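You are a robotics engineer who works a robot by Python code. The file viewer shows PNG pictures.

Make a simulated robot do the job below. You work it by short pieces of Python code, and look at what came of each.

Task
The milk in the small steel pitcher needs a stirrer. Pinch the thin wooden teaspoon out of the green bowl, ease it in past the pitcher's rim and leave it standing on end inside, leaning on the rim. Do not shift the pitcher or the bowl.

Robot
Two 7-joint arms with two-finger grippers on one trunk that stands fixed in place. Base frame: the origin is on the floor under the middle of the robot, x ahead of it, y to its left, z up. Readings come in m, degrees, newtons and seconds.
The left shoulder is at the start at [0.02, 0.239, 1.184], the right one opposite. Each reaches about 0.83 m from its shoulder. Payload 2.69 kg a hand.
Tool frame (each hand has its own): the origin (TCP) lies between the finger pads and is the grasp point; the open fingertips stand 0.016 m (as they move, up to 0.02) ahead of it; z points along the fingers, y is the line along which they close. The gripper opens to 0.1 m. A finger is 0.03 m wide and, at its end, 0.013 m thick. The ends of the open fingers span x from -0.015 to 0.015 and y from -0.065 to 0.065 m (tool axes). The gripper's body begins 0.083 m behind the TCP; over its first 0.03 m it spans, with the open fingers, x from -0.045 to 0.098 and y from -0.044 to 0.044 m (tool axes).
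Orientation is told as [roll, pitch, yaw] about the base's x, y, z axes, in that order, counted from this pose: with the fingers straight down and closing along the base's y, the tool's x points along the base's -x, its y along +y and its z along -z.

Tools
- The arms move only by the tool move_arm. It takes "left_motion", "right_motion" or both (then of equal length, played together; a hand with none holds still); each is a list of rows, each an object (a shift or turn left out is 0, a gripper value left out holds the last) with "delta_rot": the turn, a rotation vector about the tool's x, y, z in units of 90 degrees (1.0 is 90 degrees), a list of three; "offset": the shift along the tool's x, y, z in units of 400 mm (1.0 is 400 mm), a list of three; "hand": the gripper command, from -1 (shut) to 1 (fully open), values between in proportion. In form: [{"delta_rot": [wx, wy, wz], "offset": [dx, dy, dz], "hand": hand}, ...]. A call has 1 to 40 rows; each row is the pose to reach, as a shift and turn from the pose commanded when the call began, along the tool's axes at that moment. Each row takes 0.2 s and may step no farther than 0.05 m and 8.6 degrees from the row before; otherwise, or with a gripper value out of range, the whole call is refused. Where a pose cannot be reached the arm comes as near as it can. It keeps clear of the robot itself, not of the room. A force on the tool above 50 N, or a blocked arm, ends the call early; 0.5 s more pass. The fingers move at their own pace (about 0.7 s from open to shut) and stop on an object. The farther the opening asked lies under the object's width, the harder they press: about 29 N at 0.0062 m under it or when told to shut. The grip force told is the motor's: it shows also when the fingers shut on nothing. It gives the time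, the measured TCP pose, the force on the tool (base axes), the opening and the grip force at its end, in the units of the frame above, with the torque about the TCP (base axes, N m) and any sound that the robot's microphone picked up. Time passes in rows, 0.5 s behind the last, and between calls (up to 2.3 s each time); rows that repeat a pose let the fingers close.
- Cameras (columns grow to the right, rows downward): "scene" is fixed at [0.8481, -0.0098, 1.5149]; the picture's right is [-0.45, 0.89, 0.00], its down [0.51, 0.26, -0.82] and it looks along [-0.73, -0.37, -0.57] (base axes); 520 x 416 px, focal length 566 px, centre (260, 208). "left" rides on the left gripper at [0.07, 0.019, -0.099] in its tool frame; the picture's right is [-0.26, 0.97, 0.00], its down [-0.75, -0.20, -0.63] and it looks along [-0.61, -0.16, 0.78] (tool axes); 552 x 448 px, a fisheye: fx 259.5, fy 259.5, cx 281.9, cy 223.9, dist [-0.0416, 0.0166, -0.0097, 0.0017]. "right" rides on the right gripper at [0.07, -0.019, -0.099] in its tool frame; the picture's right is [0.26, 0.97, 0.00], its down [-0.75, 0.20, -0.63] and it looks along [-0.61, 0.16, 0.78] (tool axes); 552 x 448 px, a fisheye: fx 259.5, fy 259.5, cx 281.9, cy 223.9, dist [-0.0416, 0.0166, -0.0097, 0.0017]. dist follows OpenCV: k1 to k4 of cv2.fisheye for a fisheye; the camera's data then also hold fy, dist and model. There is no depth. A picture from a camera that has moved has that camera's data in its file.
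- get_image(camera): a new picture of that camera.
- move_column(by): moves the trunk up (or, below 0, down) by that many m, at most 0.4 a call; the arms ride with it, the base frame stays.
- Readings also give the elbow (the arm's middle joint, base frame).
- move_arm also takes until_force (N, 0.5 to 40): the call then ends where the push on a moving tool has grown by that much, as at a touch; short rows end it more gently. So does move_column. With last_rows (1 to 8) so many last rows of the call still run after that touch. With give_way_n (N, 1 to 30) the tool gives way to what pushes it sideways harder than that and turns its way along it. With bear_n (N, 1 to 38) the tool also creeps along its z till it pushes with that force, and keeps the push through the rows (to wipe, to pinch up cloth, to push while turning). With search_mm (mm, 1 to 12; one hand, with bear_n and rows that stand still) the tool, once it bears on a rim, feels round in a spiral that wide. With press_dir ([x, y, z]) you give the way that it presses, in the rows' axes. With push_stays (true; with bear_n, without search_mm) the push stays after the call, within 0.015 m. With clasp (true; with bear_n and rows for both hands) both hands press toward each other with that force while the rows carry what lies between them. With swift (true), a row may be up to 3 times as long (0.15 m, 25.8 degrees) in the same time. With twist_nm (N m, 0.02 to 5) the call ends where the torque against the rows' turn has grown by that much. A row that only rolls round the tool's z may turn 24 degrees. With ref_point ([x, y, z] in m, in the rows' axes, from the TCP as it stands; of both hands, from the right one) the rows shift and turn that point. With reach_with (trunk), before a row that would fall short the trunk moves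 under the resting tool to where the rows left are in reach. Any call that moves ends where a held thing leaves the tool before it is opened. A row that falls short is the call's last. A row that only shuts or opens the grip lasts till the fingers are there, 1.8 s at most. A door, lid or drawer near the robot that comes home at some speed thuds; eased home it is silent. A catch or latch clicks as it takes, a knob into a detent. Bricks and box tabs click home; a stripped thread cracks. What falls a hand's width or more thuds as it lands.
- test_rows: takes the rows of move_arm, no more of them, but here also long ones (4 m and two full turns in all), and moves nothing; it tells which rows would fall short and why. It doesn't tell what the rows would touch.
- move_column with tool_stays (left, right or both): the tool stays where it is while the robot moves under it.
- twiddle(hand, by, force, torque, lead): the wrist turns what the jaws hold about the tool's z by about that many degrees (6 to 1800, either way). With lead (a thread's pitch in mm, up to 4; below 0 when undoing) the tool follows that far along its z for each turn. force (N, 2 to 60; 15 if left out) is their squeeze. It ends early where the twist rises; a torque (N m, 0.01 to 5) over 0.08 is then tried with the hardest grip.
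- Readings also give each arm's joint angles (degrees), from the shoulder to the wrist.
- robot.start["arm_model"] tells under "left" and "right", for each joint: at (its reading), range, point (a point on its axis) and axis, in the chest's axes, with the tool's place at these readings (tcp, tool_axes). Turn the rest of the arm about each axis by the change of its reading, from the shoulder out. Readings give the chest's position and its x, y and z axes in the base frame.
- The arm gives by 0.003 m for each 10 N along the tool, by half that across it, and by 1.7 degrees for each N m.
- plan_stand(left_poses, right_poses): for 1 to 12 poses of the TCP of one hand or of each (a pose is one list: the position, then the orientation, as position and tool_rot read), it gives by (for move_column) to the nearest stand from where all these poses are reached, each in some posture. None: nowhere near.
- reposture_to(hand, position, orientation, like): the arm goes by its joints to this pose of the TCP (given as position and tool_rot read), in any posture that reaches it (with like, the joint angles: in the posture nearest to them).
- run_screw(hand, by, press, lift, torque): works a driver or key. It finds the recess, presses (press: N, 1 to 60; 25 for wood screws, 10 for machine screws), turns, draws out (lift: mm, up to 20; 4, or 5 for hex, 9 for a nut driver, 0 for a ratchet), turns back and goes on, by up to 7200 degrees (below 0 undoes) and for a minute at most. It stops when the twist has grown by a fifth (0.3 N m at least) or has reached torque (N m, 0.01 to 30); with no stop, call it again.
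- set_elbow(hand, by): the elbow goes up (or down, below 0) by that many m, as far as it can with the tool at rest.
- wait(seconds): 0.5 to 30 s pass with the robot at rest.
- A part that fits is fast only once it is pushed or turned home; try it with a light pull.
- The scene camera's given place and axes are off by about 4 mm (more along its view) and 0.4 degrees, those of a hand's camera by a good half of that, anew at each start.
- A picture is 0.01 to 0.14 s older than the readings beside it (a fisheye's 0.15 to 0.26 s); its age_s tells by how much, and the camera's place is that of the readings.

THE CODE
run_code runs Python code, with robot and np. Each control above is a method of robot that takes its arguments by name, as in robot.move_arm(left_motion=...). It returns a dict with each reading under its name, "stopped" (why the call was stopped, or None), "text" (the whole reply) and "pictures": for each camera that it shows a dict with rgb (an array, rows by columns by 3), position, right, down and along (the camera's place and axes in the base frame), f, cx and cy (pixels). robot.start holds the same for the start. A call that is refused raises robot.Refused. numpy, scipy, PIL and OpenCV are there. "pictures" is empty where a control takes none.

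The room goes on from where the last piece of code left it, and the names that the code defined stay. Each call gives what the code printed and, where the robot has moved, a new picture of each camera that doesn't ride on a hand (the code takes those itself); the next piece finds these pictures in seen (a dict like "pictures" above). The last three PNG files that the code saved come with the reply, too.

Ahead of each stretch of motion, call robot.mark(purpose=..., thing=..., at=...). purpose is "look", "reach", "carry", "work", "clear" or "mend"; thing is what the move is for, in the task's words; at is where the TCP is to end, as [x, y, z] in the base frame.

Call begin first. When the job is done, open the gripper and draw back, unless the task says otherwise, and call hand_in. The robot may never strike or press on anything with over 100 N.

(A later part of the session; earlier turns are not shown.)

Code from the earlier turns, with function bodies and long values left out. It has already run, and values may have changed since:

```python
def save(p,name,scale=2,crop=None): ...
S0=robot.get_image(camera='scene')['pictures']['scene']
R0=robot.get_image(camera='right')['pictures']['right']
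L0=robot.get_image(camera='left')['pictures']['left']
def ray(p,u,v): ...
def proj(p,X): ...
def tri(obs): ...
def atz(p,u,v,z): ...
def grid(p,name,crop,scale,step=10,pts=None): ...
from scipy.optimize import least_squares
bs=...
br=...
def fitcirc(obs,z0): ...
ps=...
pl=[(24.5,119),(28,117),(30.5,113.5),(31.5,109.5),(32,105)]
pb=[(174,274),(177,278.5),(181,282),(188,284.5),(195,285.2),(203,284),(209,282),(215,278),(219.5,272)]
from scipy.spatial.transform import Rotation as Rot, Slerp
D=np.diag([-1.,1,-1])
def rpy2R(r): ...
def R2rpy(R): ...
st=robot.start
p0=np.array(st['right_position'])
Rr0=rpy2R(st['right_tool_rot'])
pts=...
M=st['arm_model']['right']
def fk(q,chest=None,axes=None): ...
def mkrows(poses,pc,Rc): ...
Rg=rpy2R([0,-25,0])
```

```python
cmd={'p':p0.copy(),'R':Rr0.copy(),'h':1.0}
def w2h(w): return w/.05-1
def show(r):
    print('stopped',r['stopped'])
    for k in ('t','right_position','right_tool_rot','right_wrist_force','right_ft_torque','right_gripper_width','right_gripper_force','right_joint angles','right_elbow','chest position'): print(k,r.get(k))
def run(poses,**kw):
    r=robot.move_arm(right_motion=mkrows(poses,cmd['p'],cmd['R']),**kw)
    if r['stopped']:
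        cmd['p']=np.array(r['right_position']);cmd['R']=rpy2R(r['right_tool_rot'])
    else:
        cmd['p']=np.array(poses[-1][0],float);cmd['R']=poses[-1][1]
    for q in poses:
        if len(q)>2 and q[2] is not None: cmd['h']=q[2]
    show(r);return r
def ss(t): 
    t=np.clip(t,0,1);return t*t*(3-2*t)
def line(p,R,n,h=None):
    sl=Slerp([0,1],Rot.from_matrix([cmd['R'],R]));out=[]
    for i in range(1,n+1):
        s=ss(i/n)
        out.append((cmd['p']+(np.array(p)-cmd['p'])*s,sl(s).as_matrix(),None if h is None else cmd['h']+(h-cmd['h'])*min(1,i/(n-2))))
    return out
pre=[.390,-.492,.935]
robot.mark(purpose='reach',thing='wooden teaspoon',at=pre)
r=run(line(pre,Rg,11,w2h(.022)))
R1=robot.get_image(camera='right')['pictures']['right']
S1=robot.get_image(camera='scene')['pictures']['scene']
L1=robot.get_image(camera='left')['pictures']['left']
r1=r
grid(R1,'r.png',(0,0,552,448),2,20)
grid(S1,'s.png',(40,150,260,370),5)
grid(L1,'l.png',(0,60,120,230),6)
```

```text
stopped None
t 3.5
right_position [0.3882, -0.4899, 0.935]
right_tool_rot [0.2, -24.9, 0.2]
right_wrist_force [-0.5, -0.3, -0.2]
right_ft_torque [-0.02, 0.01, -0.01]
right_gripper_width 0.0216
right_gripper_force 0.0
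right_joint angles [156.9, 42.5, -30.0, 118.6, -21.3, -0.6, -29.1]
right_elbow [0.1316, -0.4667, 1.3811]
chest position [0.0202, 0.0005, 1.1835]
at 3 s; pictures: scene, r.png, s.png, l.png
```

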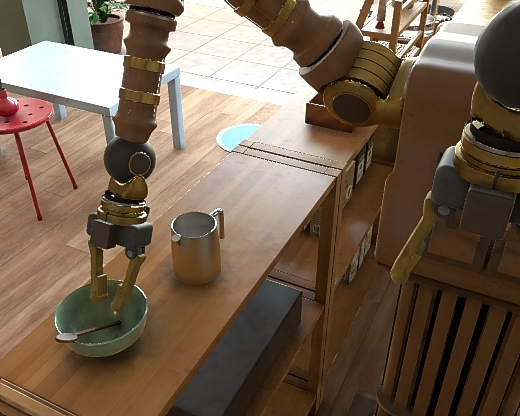

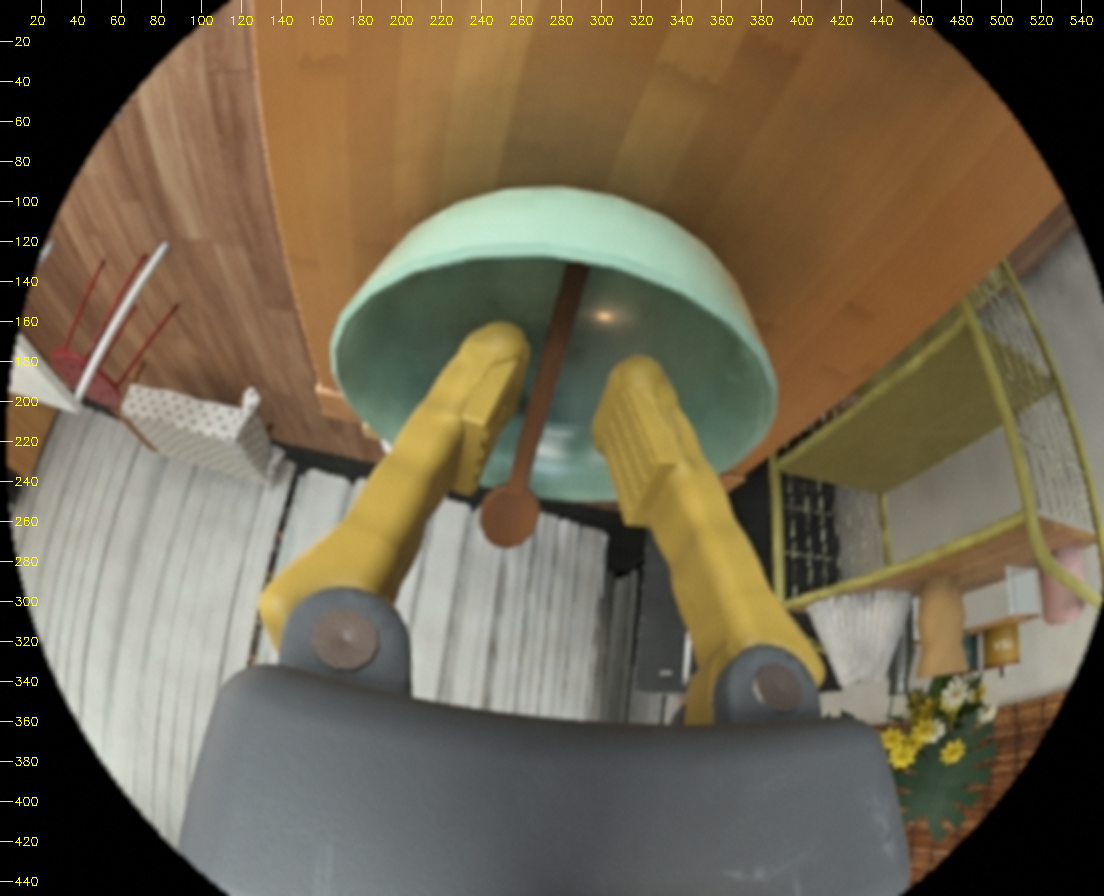

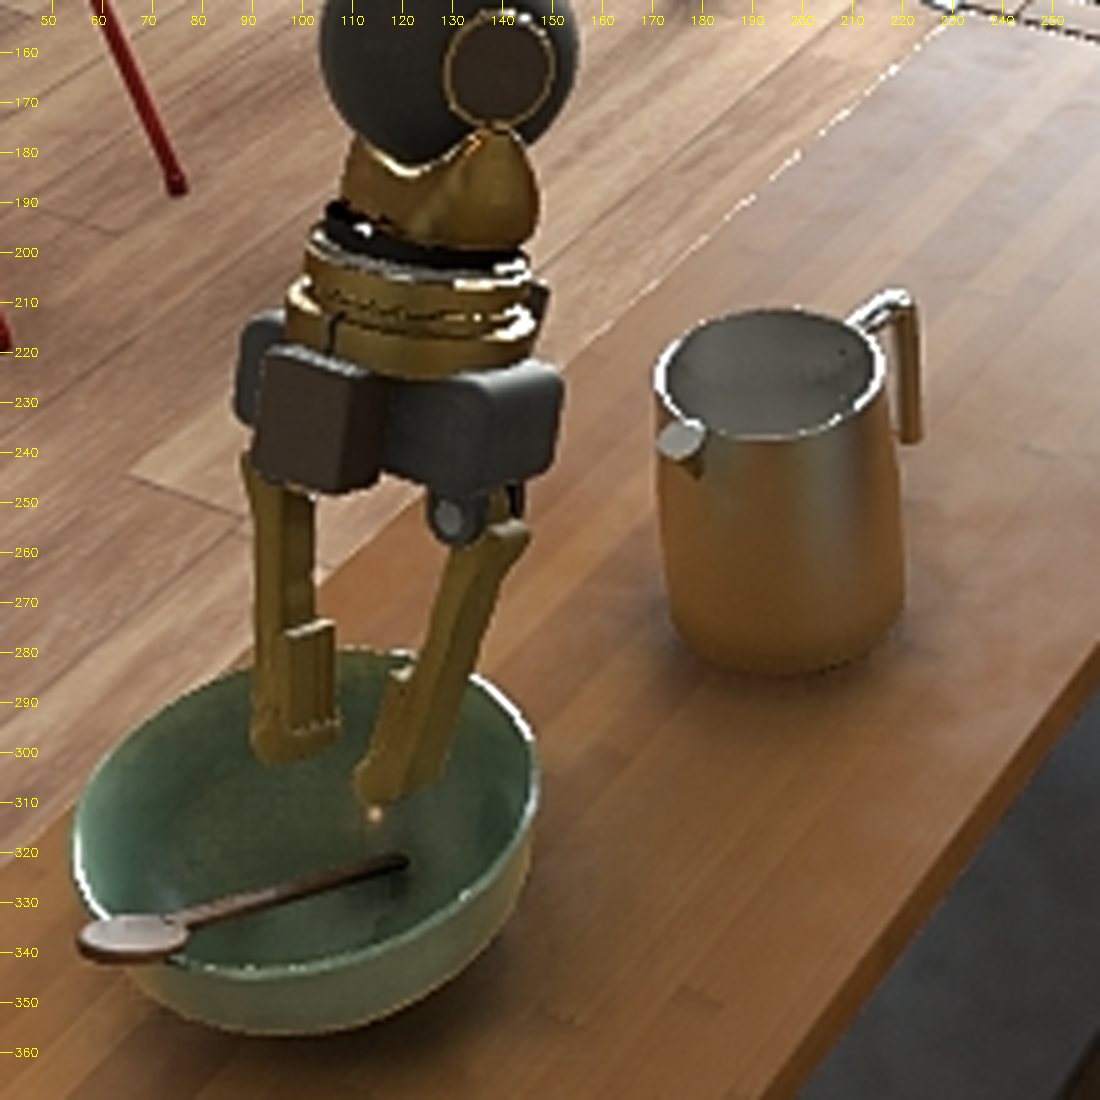

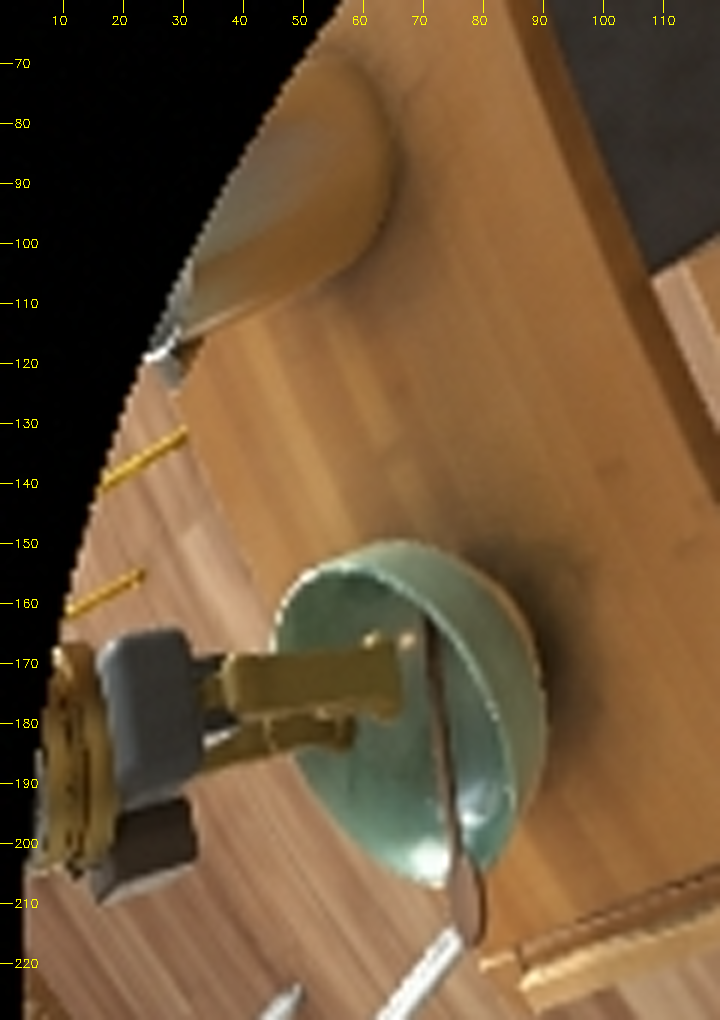

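```python
p1=np.array(r1['right_position']);Rr1=rpy2R(r1['right_tool_rot'])
tp=np.array([[x,y,z] for x in(-.015,.015) for y in (-.011,.011,-.024,.024) for z in (.019,)]+[[0,0,0]])
sp=np.linspace([0.382,-0.4917,0.8555],[0.4987,-0.4928,0.9328],8)
P=np.vstack([p1+tp@Rr1.T,sp])
grid(R1,'r.png',(200,115,370,285),6,10,P)
grid(S1,'s.png',(45,260,155,360),10,10,P)
grid(L1,'l.png',(25,145,100,225),12,10,P)
```

```text
at 3 s; pictures: r.png, s.png, l.png
```

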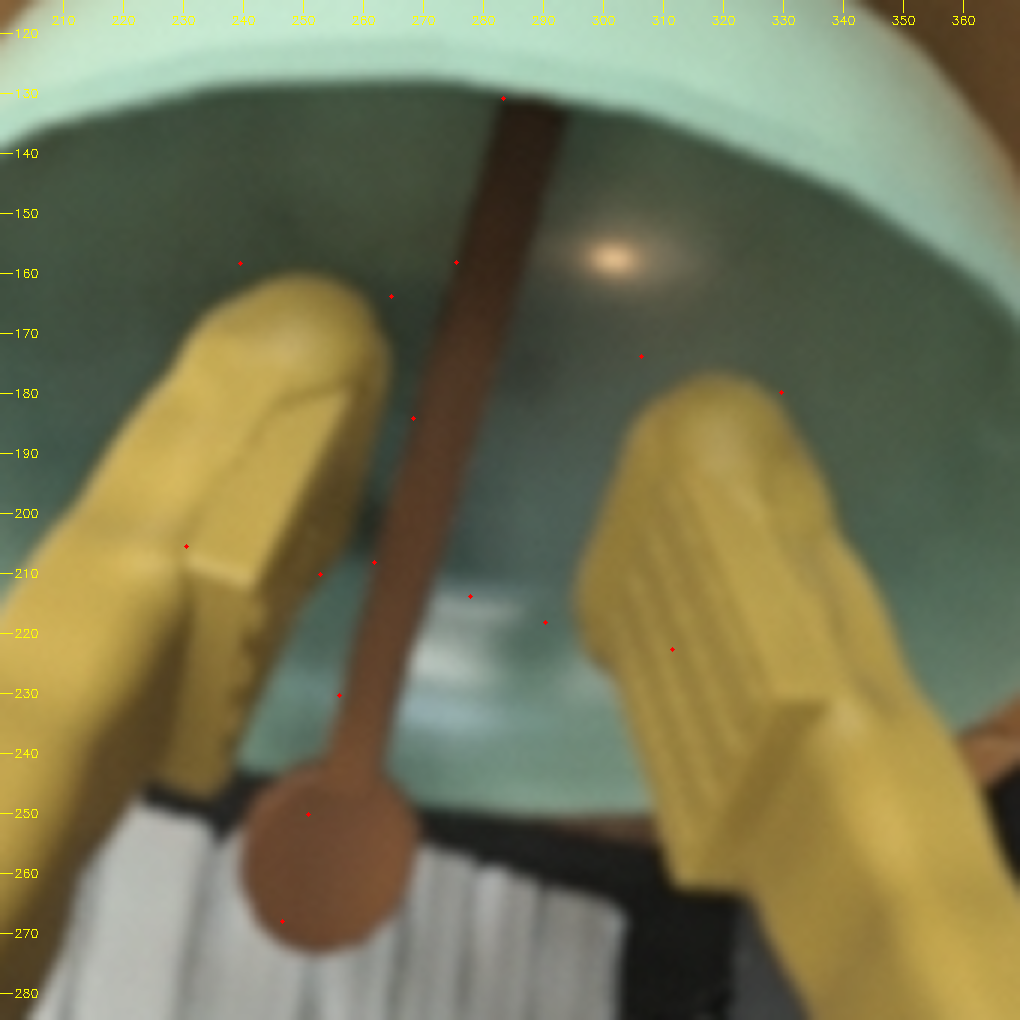

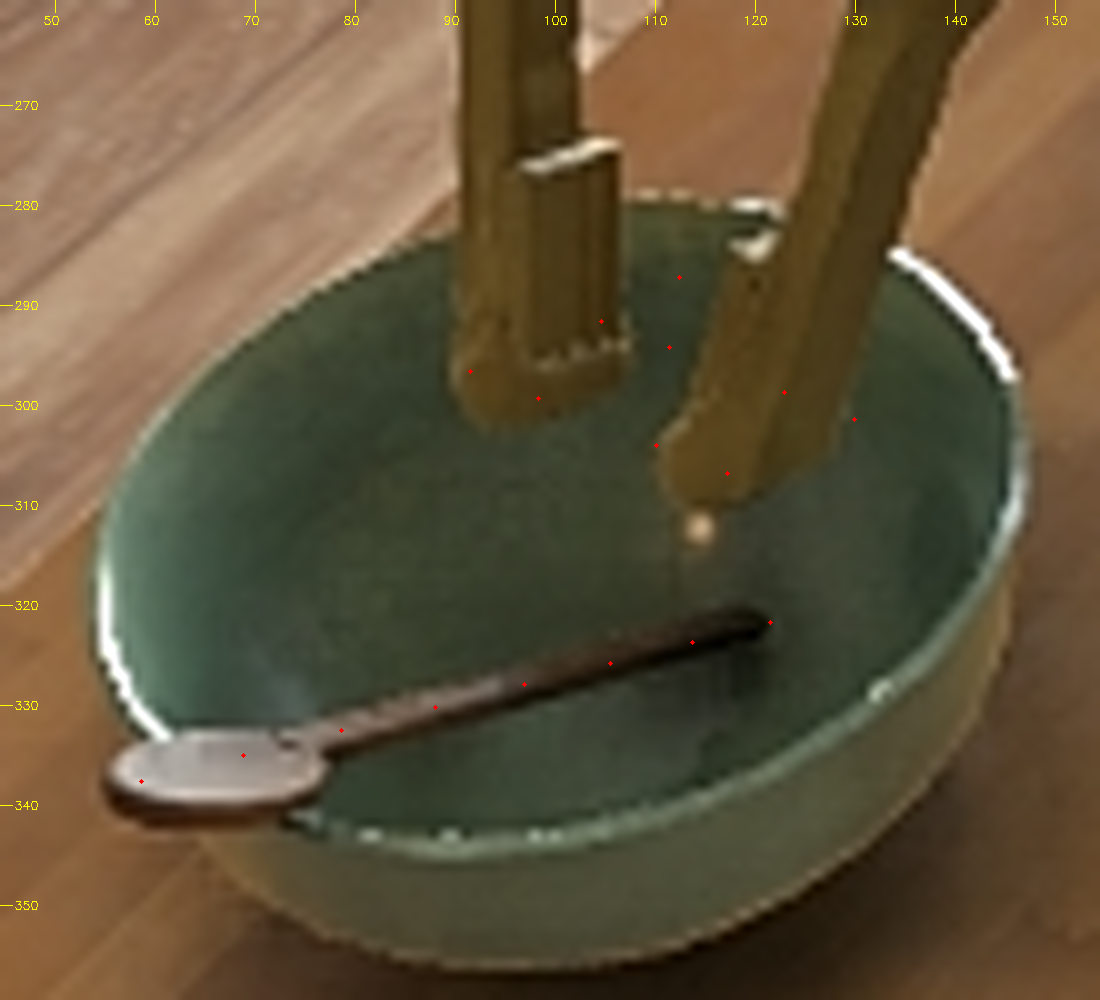

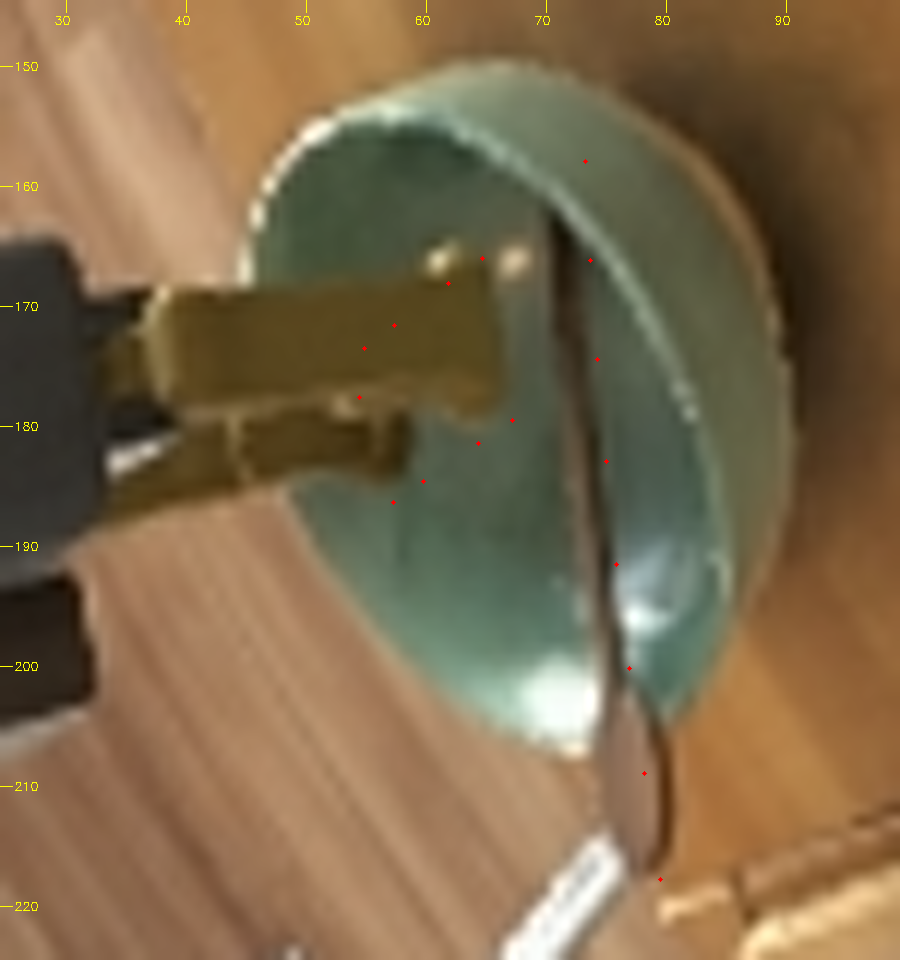

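```python
def adj(p,e):
    B=np.stack([p['right'],p['down'],p['along']],1)
    B2=B@Rot.from_rotvec(e[3:6]).as_matrix()
    q=dict(p);q['position']=np.array(p['position'])+B@e[:3];q['right'],q['down'],q['along']=B2.T
    return q
def curve_res(p,C,pts):
    U=proj(p,C);out=[]
    for q in np.array(pts,float):
        m=(U[:-1]+U[1:])/2
        i=np.argmin(((m-q)**2).sum(1));t=U[i+1]-U[i];t/=np.linalg.norm(t)
        out.append(t[0]*(q-U[i])[1]-t[1]*(q-U[i])[0])
    return np.array(out)
def circ(c,n=181):
    a=np.linspace(0,2*np.pi,n);return np.stack([c[0]+c[3]*np.cos(a),c[1]+c[3]*np.sin(a),c[2]+0*a],1)
br1=[(166,176),(172,159),(190,142),(206,133),(235,126),(270,124.5),(305,130),(340,143),(365,160),(382,180),(387,196),(380,217),(300,249),(280,248.5),(175,203)]
bl=[(46,162),(48,157.5),(51,155),(57,153.8),(63,155.5),(70,160.3),(76,167),(81,176),(84,186),(85.3,194),(46,175),(50,187),(57,197.5),(66,205)]
def unpack(x):
    return dict(es=x[0:6],er=x[6:12],el=x[12:18],E=x[18:21],H=x[21:24],bowl=x[24:28],pit=x[28:32],sp=x[32:35],ft=x[35:38],ft0=x[38:40])
def resid(x):
    v=unpack(x);s=adj(S0,v['es']);a0=adj(R0,v['er']);a1=adj(R1,v['er']);l=adj(L1,v['el']);r=[]
    r+=[v['es']/np.array([.003,.003,.006,.005,.005,.005]),v['er']/np.array([.002,.002,.003,.004,.004,.004]),v['el']/np.array([.002,.002,.003,.005,.005,.005])]
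    def pt(c,X,uv,w=1): r.append((proj(c,X)[0]-uv)*w)
    pt(s,v['E'],(120.7,321.8));pt(a0,v['E'],(251.5,65.8))
    pt(s,v['H'],(66.2,337.2));pt(a0,v['H'],(229,146.5));pt(a1,v['H'],(254.2,257));pt(l,v['H'],(77.5,209))
    Ln=np.linspace(v['E'],v['H'],30)
    r.append(curve_res(s,Ln,[(110,324.7),(100,327.3),(90,330),(80,332.8)]))
    r.append(curve_res(a0,Ln,[(247.2,80),(241.7,100),(236.3,120),(233.3,130)]))
    r.append(curve_res(a1,Ln,[(287.8,135),(280.8,160),(272.4,190),(264.2,220),(260,235)]))
    r.append(curve_res(l,Ln,[(71.4,166),(73,180),(74.8,195)]))
    C=circ(v['bowl'])
    r+=[curve_res(s,C,bs)*.7,curve_res(a0,C,br)*.7,curve_res(a1,C,br1)*.4,curve_res(l,C,bl)*.7]
    C=circ(v['pit'])
    r+=[curve_res(s,C,ps),curve_res(l,C,pl)]
    pt(s,v['sp'],(175.3,237.7));pt(l,v['sp'],(28.5,121))
    fx,fy,fz=v['ft']
    T=lambda a,b:p1+Rr1@np.array([a*fx,b*fy,fz])
    pt(a1,T(1,-1),(250,174.2),.6);pt(a1,T(1,1),(318.7,189.8),.6)
    pt(s,T(-1,-1),(94.8,297.5));pt(s,T(-1,1),(115.2,305.5));pt(s,T(1,1),(123.5,302),.5)
    pt(l,T(1,1),(62.6,169.1));pt(l,T(-1,1),(63.7,176.6))
    T=lambda a,b:p0+Rr0@np.array([a*fx,b*v['ft0'][0],v['ft0'][1]])
    pt(s,T(-1,-1),(62.9,195.5));pt(s,T(-1,1),(138.5,219.9));pt(a0,T(1,-1),(173.8,162.8),.5);pt(a0,T(1,1),(382.8,208.8),.5)
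    r.append((v['ft']-[.0085,.0175,.0135])/.001);r.append((v['ft0']-[.058,.0095])/.001)
    return np.concatenate(r)
x0=np.r_[np.zeros(18),.382,-.492,.8555,.484,-.492,.9235,.414,-.492,.912,.067,.203,-.465,.94,.0375,.249,-.4715,.9426,.0085,.0175,.0135,.058,.0095]
sol=least_squares(resid,x0,x_scale=.002,loss='soft_l1')
V=unpack(sol.x);sd=unpack(np.sqrt(np.diag(np.linalg.inv(sol.jac.T@sol.jac))))
np.set_printoptions(precision=4,suppress=True)
for k in V: print(k,V[k],sd[k])
print(np.std(sol.fun),np.abs(sol.fun).max())
u=V['H']-V['E'];print(np.linalg.norm(u));u/=np.linalg.norm(u);print(u,np.degrees(np.arcsin(u[2])))
s=adj(S0,V['es'])
for z in (.83,.835,.84,.845,.85):
    P=np.array([atz(s,a,b,z) for a,b in pb])
    f=least_squares(lambda q:np.hypot(P[:,0]-q[0],P[:,1]-q[1])-q[2],[P.mean(0)[0]-.03,P.mean(0)[1]-.02,.03]);print(z,f.x)
```

```text
es [ 0.0006 -0.0036  0.0023  0.0026  0.0024  0.0002] [0.0024 0.0032 0.0026 0.0039 0.0025 0.0035]
er [-0.0009  0.0005 -0.0023 -0.003   0.0008  0.0024] [0.0007 0.001  0.0015 0.0031 0.0033 0.0034]
el [ 0.      0.0009  0.     -0.0016  0.0005 -0.0033] [0.0019 0.002  0.0024 0.0043 0.0034 0.0045]
E [ 0.3798 -0.4896  0.8647] [0.0015 0.0007 0.002 ]
H [ 0.4829 -0.49    0.9287] [0.0013 0.0008 0.0012]
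bowl [ 0.4122 -0.49    0.9196  0.0659] [0.0008 0.0007 0.001  0.0004]
pit [ 0.2095 -0.4551  0.9553  0.0369] [0.0028 0.0023 0.0029 0.0006]
sp [ 0.2533 -0.4625  0.9529] [0.003  0.0035 0.0034]
ft [0.009  0.0183 0.0138] [0.0007 0.0006 0.0008]
ft0 [0.058  0.0096] [0.0006 0.0008]
0.31567600998579654 1.2111060905155917
0.12127805563239694
[ 0.8494 -0.0027  0.5278] 31.85739663661071
0.83 [ 0.1868 -0.4719  0.0424]
0.835 [ 0.1916 -0.4685  0.0421]
0.84 [ 0.1963 -0.4652  0.0418]
0.845 [ 0.2011 -0.4618  0.0415]
0.85 [ 0.2059 -0.4584  0.0412]
at 3 s; pictures: none, as the robot has not moved
```

```python
a1=adj(R1,V['er'])
def intool(c,uv,p,R,ax,val):
    o,d=ray(c,*uv);o=R.T@(o-p);d=R.T@d;return o+d*(val-o[ax])/d[ax]
out=[intool(a1,uv,p1,Rr1,0,.012) for uv in [(130,300),(170,260),(195,220),(225,180),(411,333),(380,270),(355,230),(340,205)]]
print(np.array(out))
print('pad',[intool(a1,uv,p1,Rr1,0,.012) for uv in [(257,180),(241,211),(312,195),(328,231)]])
print('lug',[intool(a1,uv,p1,Rr1,0,.018) for uv in [(172,294),(385,323)]])
G=V['E']+.027*u;pg=G-.008*Rg[:,2];print(G,pg)
C=circ(V['bowl'],721)
for q in out:
    X=pg+Rg@q;print(np.linalg.norm(C-X,axis=1).min()-.002)
Lq=np.vstack([np.linspace(out[i],out[i+1],20) for i in (0,1,2,4,5,6)])
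print(min(np.linalg.norm(C-(pg+Rg@q),axis=1).min()-.002 for q in Lq))
cam=np.array([[x,y,z] for x in(.055,.1) for y in (-.04,0) for z in(-.13,-.085)])@Rg.T+pg
print(cam, np.linalg.norm(cam-V['sp'],axis=1).min(), np.hypot(*(cam[:,:2]-V['pit'][:2]).T).min())
```

```text
[[ 0.012  -0.0443 -0.0692]
 [ 0.012  -0.0372 -0.0521]
 [ 0.012  -0.0343 -0.0316]
 [ 0.012  -0.0286 -0.0008]
 [ 0.012   0.043  -0.0679]
 [ 0.012   0.0373 -0.0398]
 [ 0.012   0.0311 -0.0176]
 [ 0.012   0.0271 -0.0002]]
pad [array([ 0.012 , -0.0142,  0.0052]), array([ 0.012 , -0.0185, -0.021 ]), array([0.012 , 0.0129, 0.0028]), array([ 0.012 ,  0.0173, -0.0223])]
lug [array([ 0.018 , -0.0318, -0.0675]), array([ 0.018 ,  0.0276, -0.0676])]
[ 0.4028 -0.4897  0.879 ] [ 0.3994 -0.4897  0.8862]
0.02243350581357642
0.00922821525571031
0.01644160590839462
0.04547041047338809
0.021169278756065404
0.008930457581828085
0.029299632926382962
0.046497669539059254
0.006490643538984138
[[ 0.2946 -0.5297  0.9808]
 [ 0.3136 -0.5297  0.94  ]
 [ 0.2946 -0.4897  0.9808]
 [ 0.3136 -0.4897  0.94  ]
 [ 0.2538 -0.5297  0.9618]
 [ 0.2728 -0.5297  0.921 ]
 [ 0.2538 -0.4897  0.9618]
 [ 0.2728 -0.4897  0.921 ]] 0.028603200815180543 0.05620430232426177
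at 3 s; pictures: none, as the robot has not moved
```

```python
cmd['p']=p1.copy();cmd['R']=Rr1.copy()
pg=G-.009*Rg[:,2]
robot.mark(purpose='reach',thing='wooden teaspoon',at=pg.tolist())
r=run(line(pg,Rg,7),until_force=3)
r2=r
R2=robot.get_image(camera='right')['pictures']['right']
S2=robot.get_image(camera='scene')['pictures']['scene']
L2=robot.get_image(camera='left')['pictures']['left']
p2=np.array(r2['right_position']);Rr2=rpy2R(r2['right_tool_rot'])
P=np.linspace(V['E'],V['H'],7)
grid(adj(R2,V['er']),'r.png',(140,110,420,370),4,10,P)
grid(adj(S2,V['es']),'s.png',(40,190,240,370),5,10,P)
grid(adj(L2,V['el']),'l.png',(0,100,110,230),7,10,P)
print(Rr2.T@(G-p2))
```

```text
stopped None
t 6.0
right_position [0.4003, -0.4927, 0.8878]
right_tool_rot [0.0, -24.9, -0.1]
right_wrist_force [0.0, 0.4, 0.7]
right_ft_torque [-0.01, 0.0, -0.02]
right_gripper_width 0.0216
right_gripper_force 0.2
right_joint angles [145.8, 45.7, -23.9, 114.0, -21.4, 4.1, -28.9]
right_elbow [0.1626, -0.478, 1.347]
chest position [0.0204, 0.0005, 1.1835]
[0.0015 0.003  0.0091]
at 6 s; pictures: scene, r.png, s.png, l.png
```

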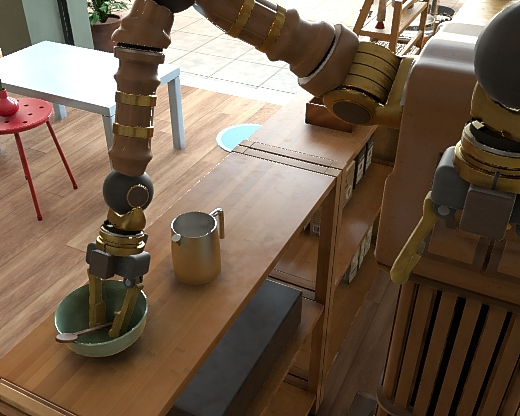

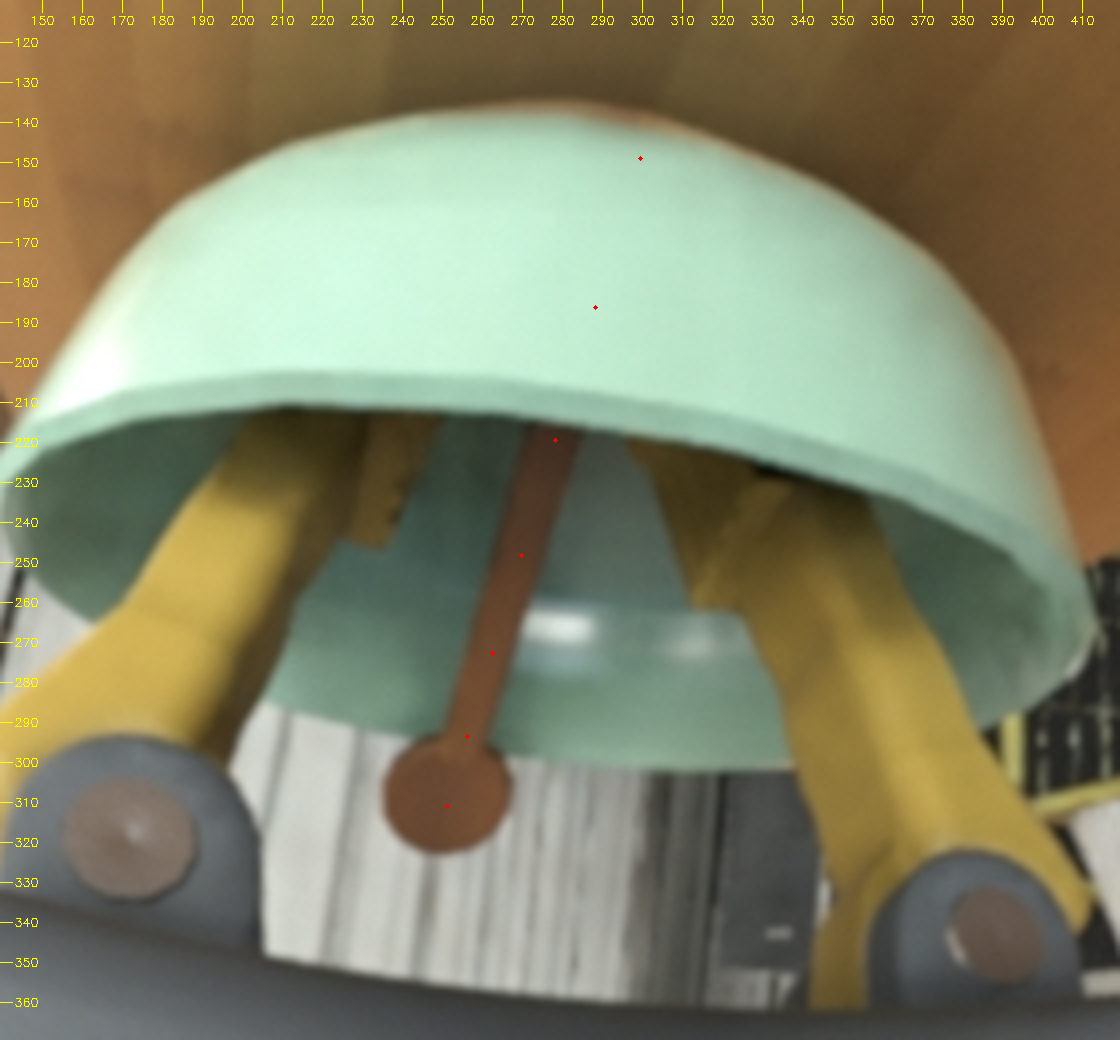

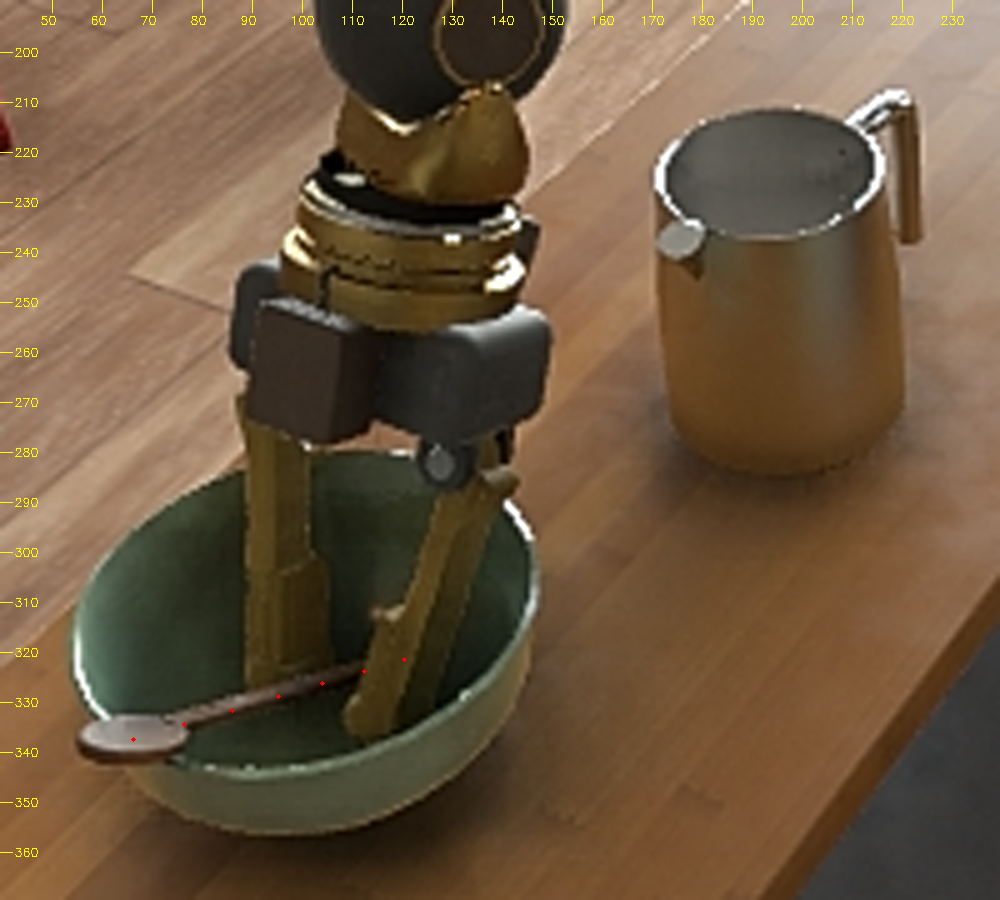

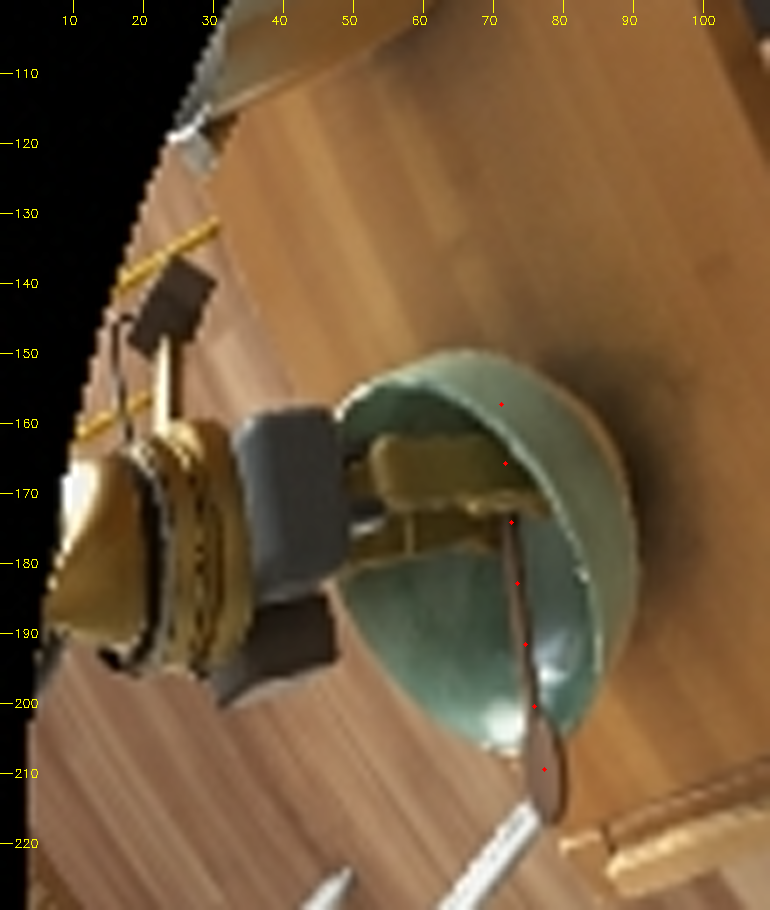

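```python
tgt=cmd['p']+[0,.0025,-.001]
robot.mark(purpose='reach',thing='wooden teaspoon',at=(p2+[0,.0025,-.001]).tolist())
c=cmd['p'].copy()
r=run([((c+tgt)/2,Rg,w2h(.015)),(tgt,Rg,w2h(.008)),(tgt,Rg,-1)])
r3=r
R3=robot.get_image(camera='right')['pictures']['right']
S3=robot.get_image(camera='scene')['pictures']['scene']
grid(adj(R3,V['er']),'r.png',(140,110,420,370),4,10,P)
grid(adj(S3,V['es']),'s.png',(40,250,170,370),8,10,P)
```

```text
stopped None
t 7.1
right_position [0.4007, -0.49, 0.8854]
right_tool_rot [-0.1, -24.9, -0.2]
right_wrist_force [-1.1, 1.4, 2.8]
right_ft_torque [-0.03, 0.03, 0.02]
right_gripper_width 0.0078
right_gripper_force 28.5
right_joint angles [145.3, 45.5, -23.7, 114.3, -21.2, 4.7, -28.8]
right_elbow [0.1639, -0.4784, 1.347]
chest position [0.0204, 0.0005, 1.1835]
at 7 s; pictures: scene, r.png, s.png
```

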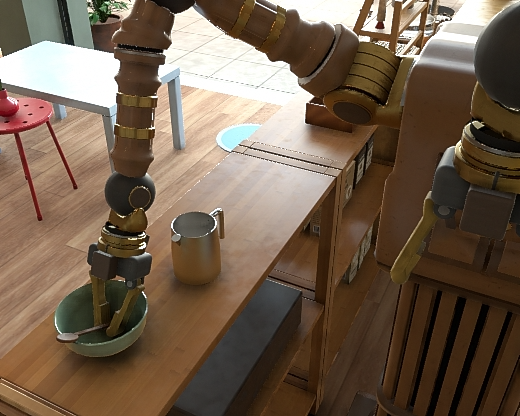

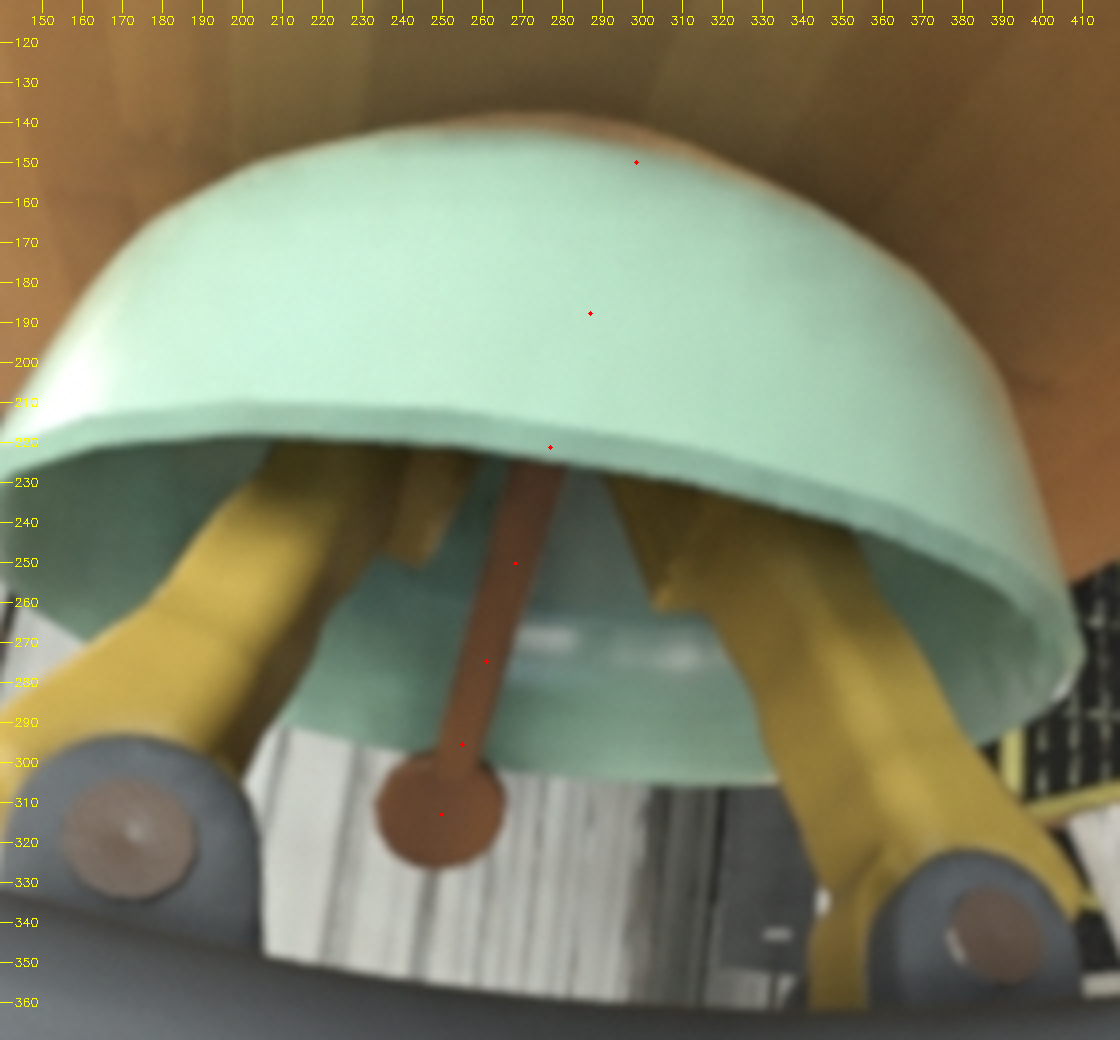

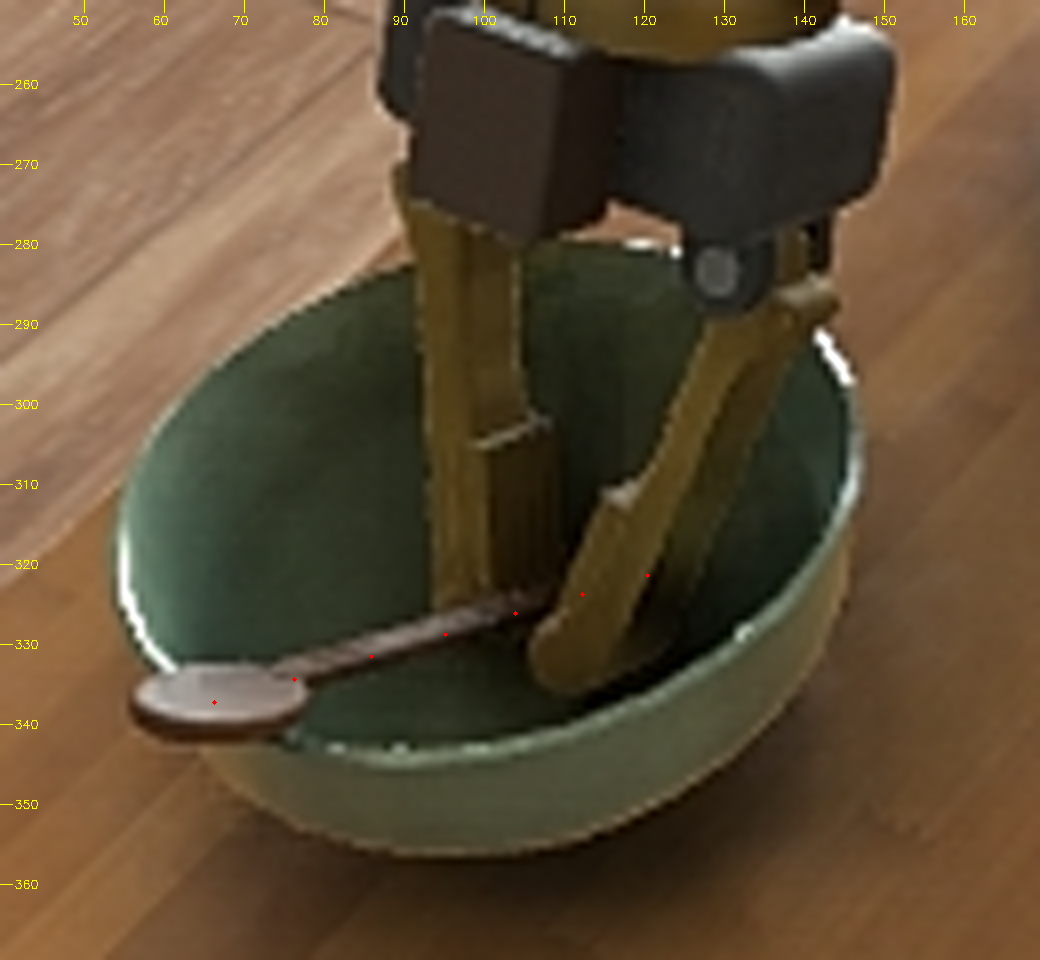

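```python
p3=np.array(r3['right_position']);Rr3=rpy2R(r3['right_tool_rot'])
Et=Rr3.T@(V['E']-p3);Ht=Rr3.T@(V['H']-p3);ut=Rr3.T@u;Tt=Ht+.018*ut
print(Et,Ht,Tt,ut)
Rp=rpy2R([0,75,5]);print(Rp@ut,np.degrees(np.arccos(-(Rp@ut)[2])))
pit=V['pit'].copy()
pe=np.array([pit[0],pit[1],pit[2]+.025])-Rp@Tt;print(pe)
c=cmd['p'].copy();N=24;poses=[]
sl=Slerp([0,1],Rot.from_matrix([Rg,Rp]))
for i in range(1,N+1):
    t=i/N
    z=c[2]+(pe[2]-c[2])*ss(t/.68)
    xy=c[:2]+(pe[:2]-c[:2])*ss((t-.22)/.78)
    R=sl(ss((t-.13)/.87)).as_matrix()
    poses.append((np.r_[xy,z],R,-1))
    print(i,poses[-1][0],R2rpy(R).round(1),'tip',poses[-1][0]+R@Tt,'cam',poses[-1][0]+R@[.1,-.02,-.1])
print(robot.test_rows(right_motion=mkrows(poses+[(pe+[.02,0,-.125],Rp,-1),(pe+[.02,0,-.125],rpy2R([0,82,5]),-1)],cmd['p'],cmd['R']))['text'])
```

```text
[0.0276 0.0003 0.01  ] [-0.0928  0.0003 -0.0047] [-0.1106  0.0003 -0.0069] [-0.9926  0.     -0.1211]
[ 0.3725  0.0326 -0.9275] 21.9574133978648
[ 0.1744 -0.4585  1.0853]
1 [ 0.399  -0.4872  0.8883] [  0. -25.   0.] tip [ 0.4963 -0.4869  0.9413] cam [ 0.2661 -0.5072  0.9366]
2 [ 0.399  -0.4872  0.8944] [  0. -25.   0.] tip [ 0.4963 -0.4869  0.9474] cam [ 0.2661 -0.5072  0.9427]
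3 [ 0.399  -0.4872  0.9038] [  0. -25.   0.] tip [ 0.4963 -0.4869  0.9569] cam [ 0.2661 -0.5072  0.9522]
4 [ 0.399  -0.4872  0.9162] [ -0.  -24.5   0. ] tip [ 0.4968 -0.4868  0.9683] cam [ 0.2665 -0.5072  0.9657]
5 [ 0.399  -0.4872  0.9308] [ -0.1 -22.7   0.1] tip [ 0.4984 -0.4867  0.9798] cam [ 0.2681 -0.5073  0.9844]
6 [ 0.398  -0.4871  0.9471] [ -0.2 -19.8   0.3] tip [ 0.4997 -0.4863  0.9911] cam [ 0.2701 -0.5073  1.0074]
7 [ 0.3936 -0.4865  0.9646] [ -0.4 -15.9   0.5] tip [ 0.4981 -0.4853  1.0016] cam [ 0.2702 -0.5069  1.0335]
8 [ 0.3861 -0.4856  0.9828] [ -0.5 -11.2   0.7] tip [ 0.4933 -0.4839  1.011 ] cam [ 0.2688 -0.506   1.0617]
9 [ 0.3759 -0.4843  1.0011] [-0.7 -5.7  0.9] tip [ 0.4853 -0.4821  1.0189] cam [ 0.2668 -0.5047  1.0909]
10 [ 0.3633 -0.4827  1.0189] [-0.9  0.4  1.1] tip [ 0.474 -0.48   1.025] cam [ 0.2645 -0.5031  1.1199]
11 [ 0.3489 -0.4808  1.0356] [-1.   7.   1.4] tip [ 0.4595 -0.4777  1.029 ] cam [ 0.2623 -0.5011  1.1474]
12 [ 0.3329 -0.4788  1.0509] [-1.1 13.9  1.6] tip [ 0.4419 -0.4753  1.031 ] cam [ 0.2604 -0.4988  1.1723]
13 [ 0.3159 -0.4766  1.064 ] [-1.2 21.   1.8] tip [ 0.4216 -0.4728  1.0308] cam [ 0.2591 -0.4962  1.1935]
14 [ 0.2982 -0.4743  1.0744] [-1.3 28.2  2.1] tip [ 0.3989 -0.4702  1.0283] cam [ 0.2581 -0.4935  1.2101]
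15 [ 0.2802 -0.472   1.0816] [-1.4 35.3  2.3] tip [ 0.3744 -0.4678  1.0234] cam [ 0.2573 -0.4906  1.2214]
16 [ 0.2624 -0.4697  1.0851] [-1.4 42.2  2.5] tip [ 0.3489 -0.4654  1.0159] cam [ 0.2566 -0.4876  1.2267]
17 [ 0.2451 -0.4675  1.0853] [-1.3 48.8  2.8] tip [ 0.323  -0.4632  1.0066] cam [ 0.2557 -0.4847  1.2267]
18 [ 0.2288 -0.4654  1.0853] [-1.3 55.   3.1] tip [ 0.2978 -0.4613  0.9987] cam [ 0.2546 -0.4819  1.2249]
19 [ 0.2139 -0.4635  1.0853] [-1.1 60.5  3.4] tip [ 0.2742 -0.4595  0.9924] cam [ 0.2531 -0.4793  1.2218]
20 [ 0.2008 -0.4619  1.0853] [-0.9 65.4  3.8] tip [ 0.253  -0.458   0.9876] cam [ 0.2515 -0.4769  1.218 ]
21 [ 0.1899 -0.4605  1.0853] [-0.7 69.4  4.2] tip [ 0.2351 -0.4568  0.9842] cam [ 0.2497 -0.475   1.2142]
22 [ 0.1816 -0.4594  1.0853] [-0.4 72.4  4.6] tip [ 0.2214 -0.4559  0.982 ] cam [ 0.2481 -0.4735  1.2109]
23 [ 0.1763 -0.4587  1.0853] [-0.1 74.3  4.9] tip [ 0.2126 -0.4553  0.9807] cam [ 0.247  -0.4726  1.2086]
24 [ 0.1744 -0.4585  1.0853] [-0. 75.  5.] tip [ 0.2095 -0.4551  0.9803] cam [ 0.2466 -0.4723  1.2078]
every row is in reach
at 7 s; pictures: scene
```

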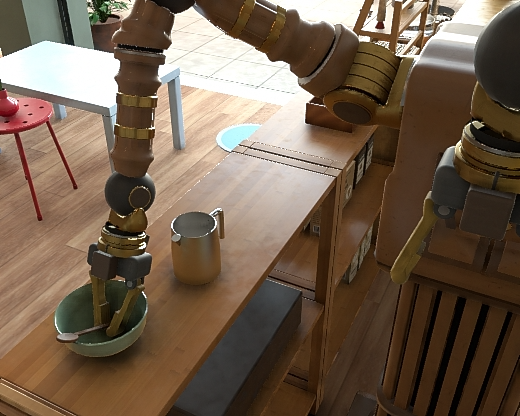

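```python
robot.mark(purpose='carry',thing='wooden teaspoon',at=pe.tolist())
r=run(poses);r4=r
def snap():
    return [robot.get_image(camera=k)['pictures'][k] for k in ('right','scene','left')]
R4,S4,L4=snap()
p4=np.array(r4['right_position']);Rr4=rpy2R(r4['right_tool_rot'])
P=np.vstack([p4+np.array([Et,Ht,Tt])@Rr4.T,circ(pit,25)])
grid(adj(R4,V['er']),'r.png',(140,120,420,400),4,10,P)
grid(adj(S4,V['es']),'s.png',(40,80,280,370),4,10,P)
grid(adj(L4,V['el']),'l.png',(0,60,110,230),6,10,P)
```

```text
stopped None
t 12.9
right_position [0.174, -0.4575, 1.0855]
right_tool_rot [-0.8, 75.0, 3.9]
right_wrist_force [0.4, 0.9, -0.6]
right_ft_torque [-0.01, -0.01, 0.0]
right_gripper_width 0.0078
right_gripper_force 28.5
right_joint angles [137.3, 10.8, -31.0, 113.3, -27.9, -88.2, -24.0]
right_elbow [0.2519, -0.3113, 1.3972]
chest position [0.0204, 0.0005, 1.1831]
at 13 s; pictures: scene, r.png, s.png, l.png
```

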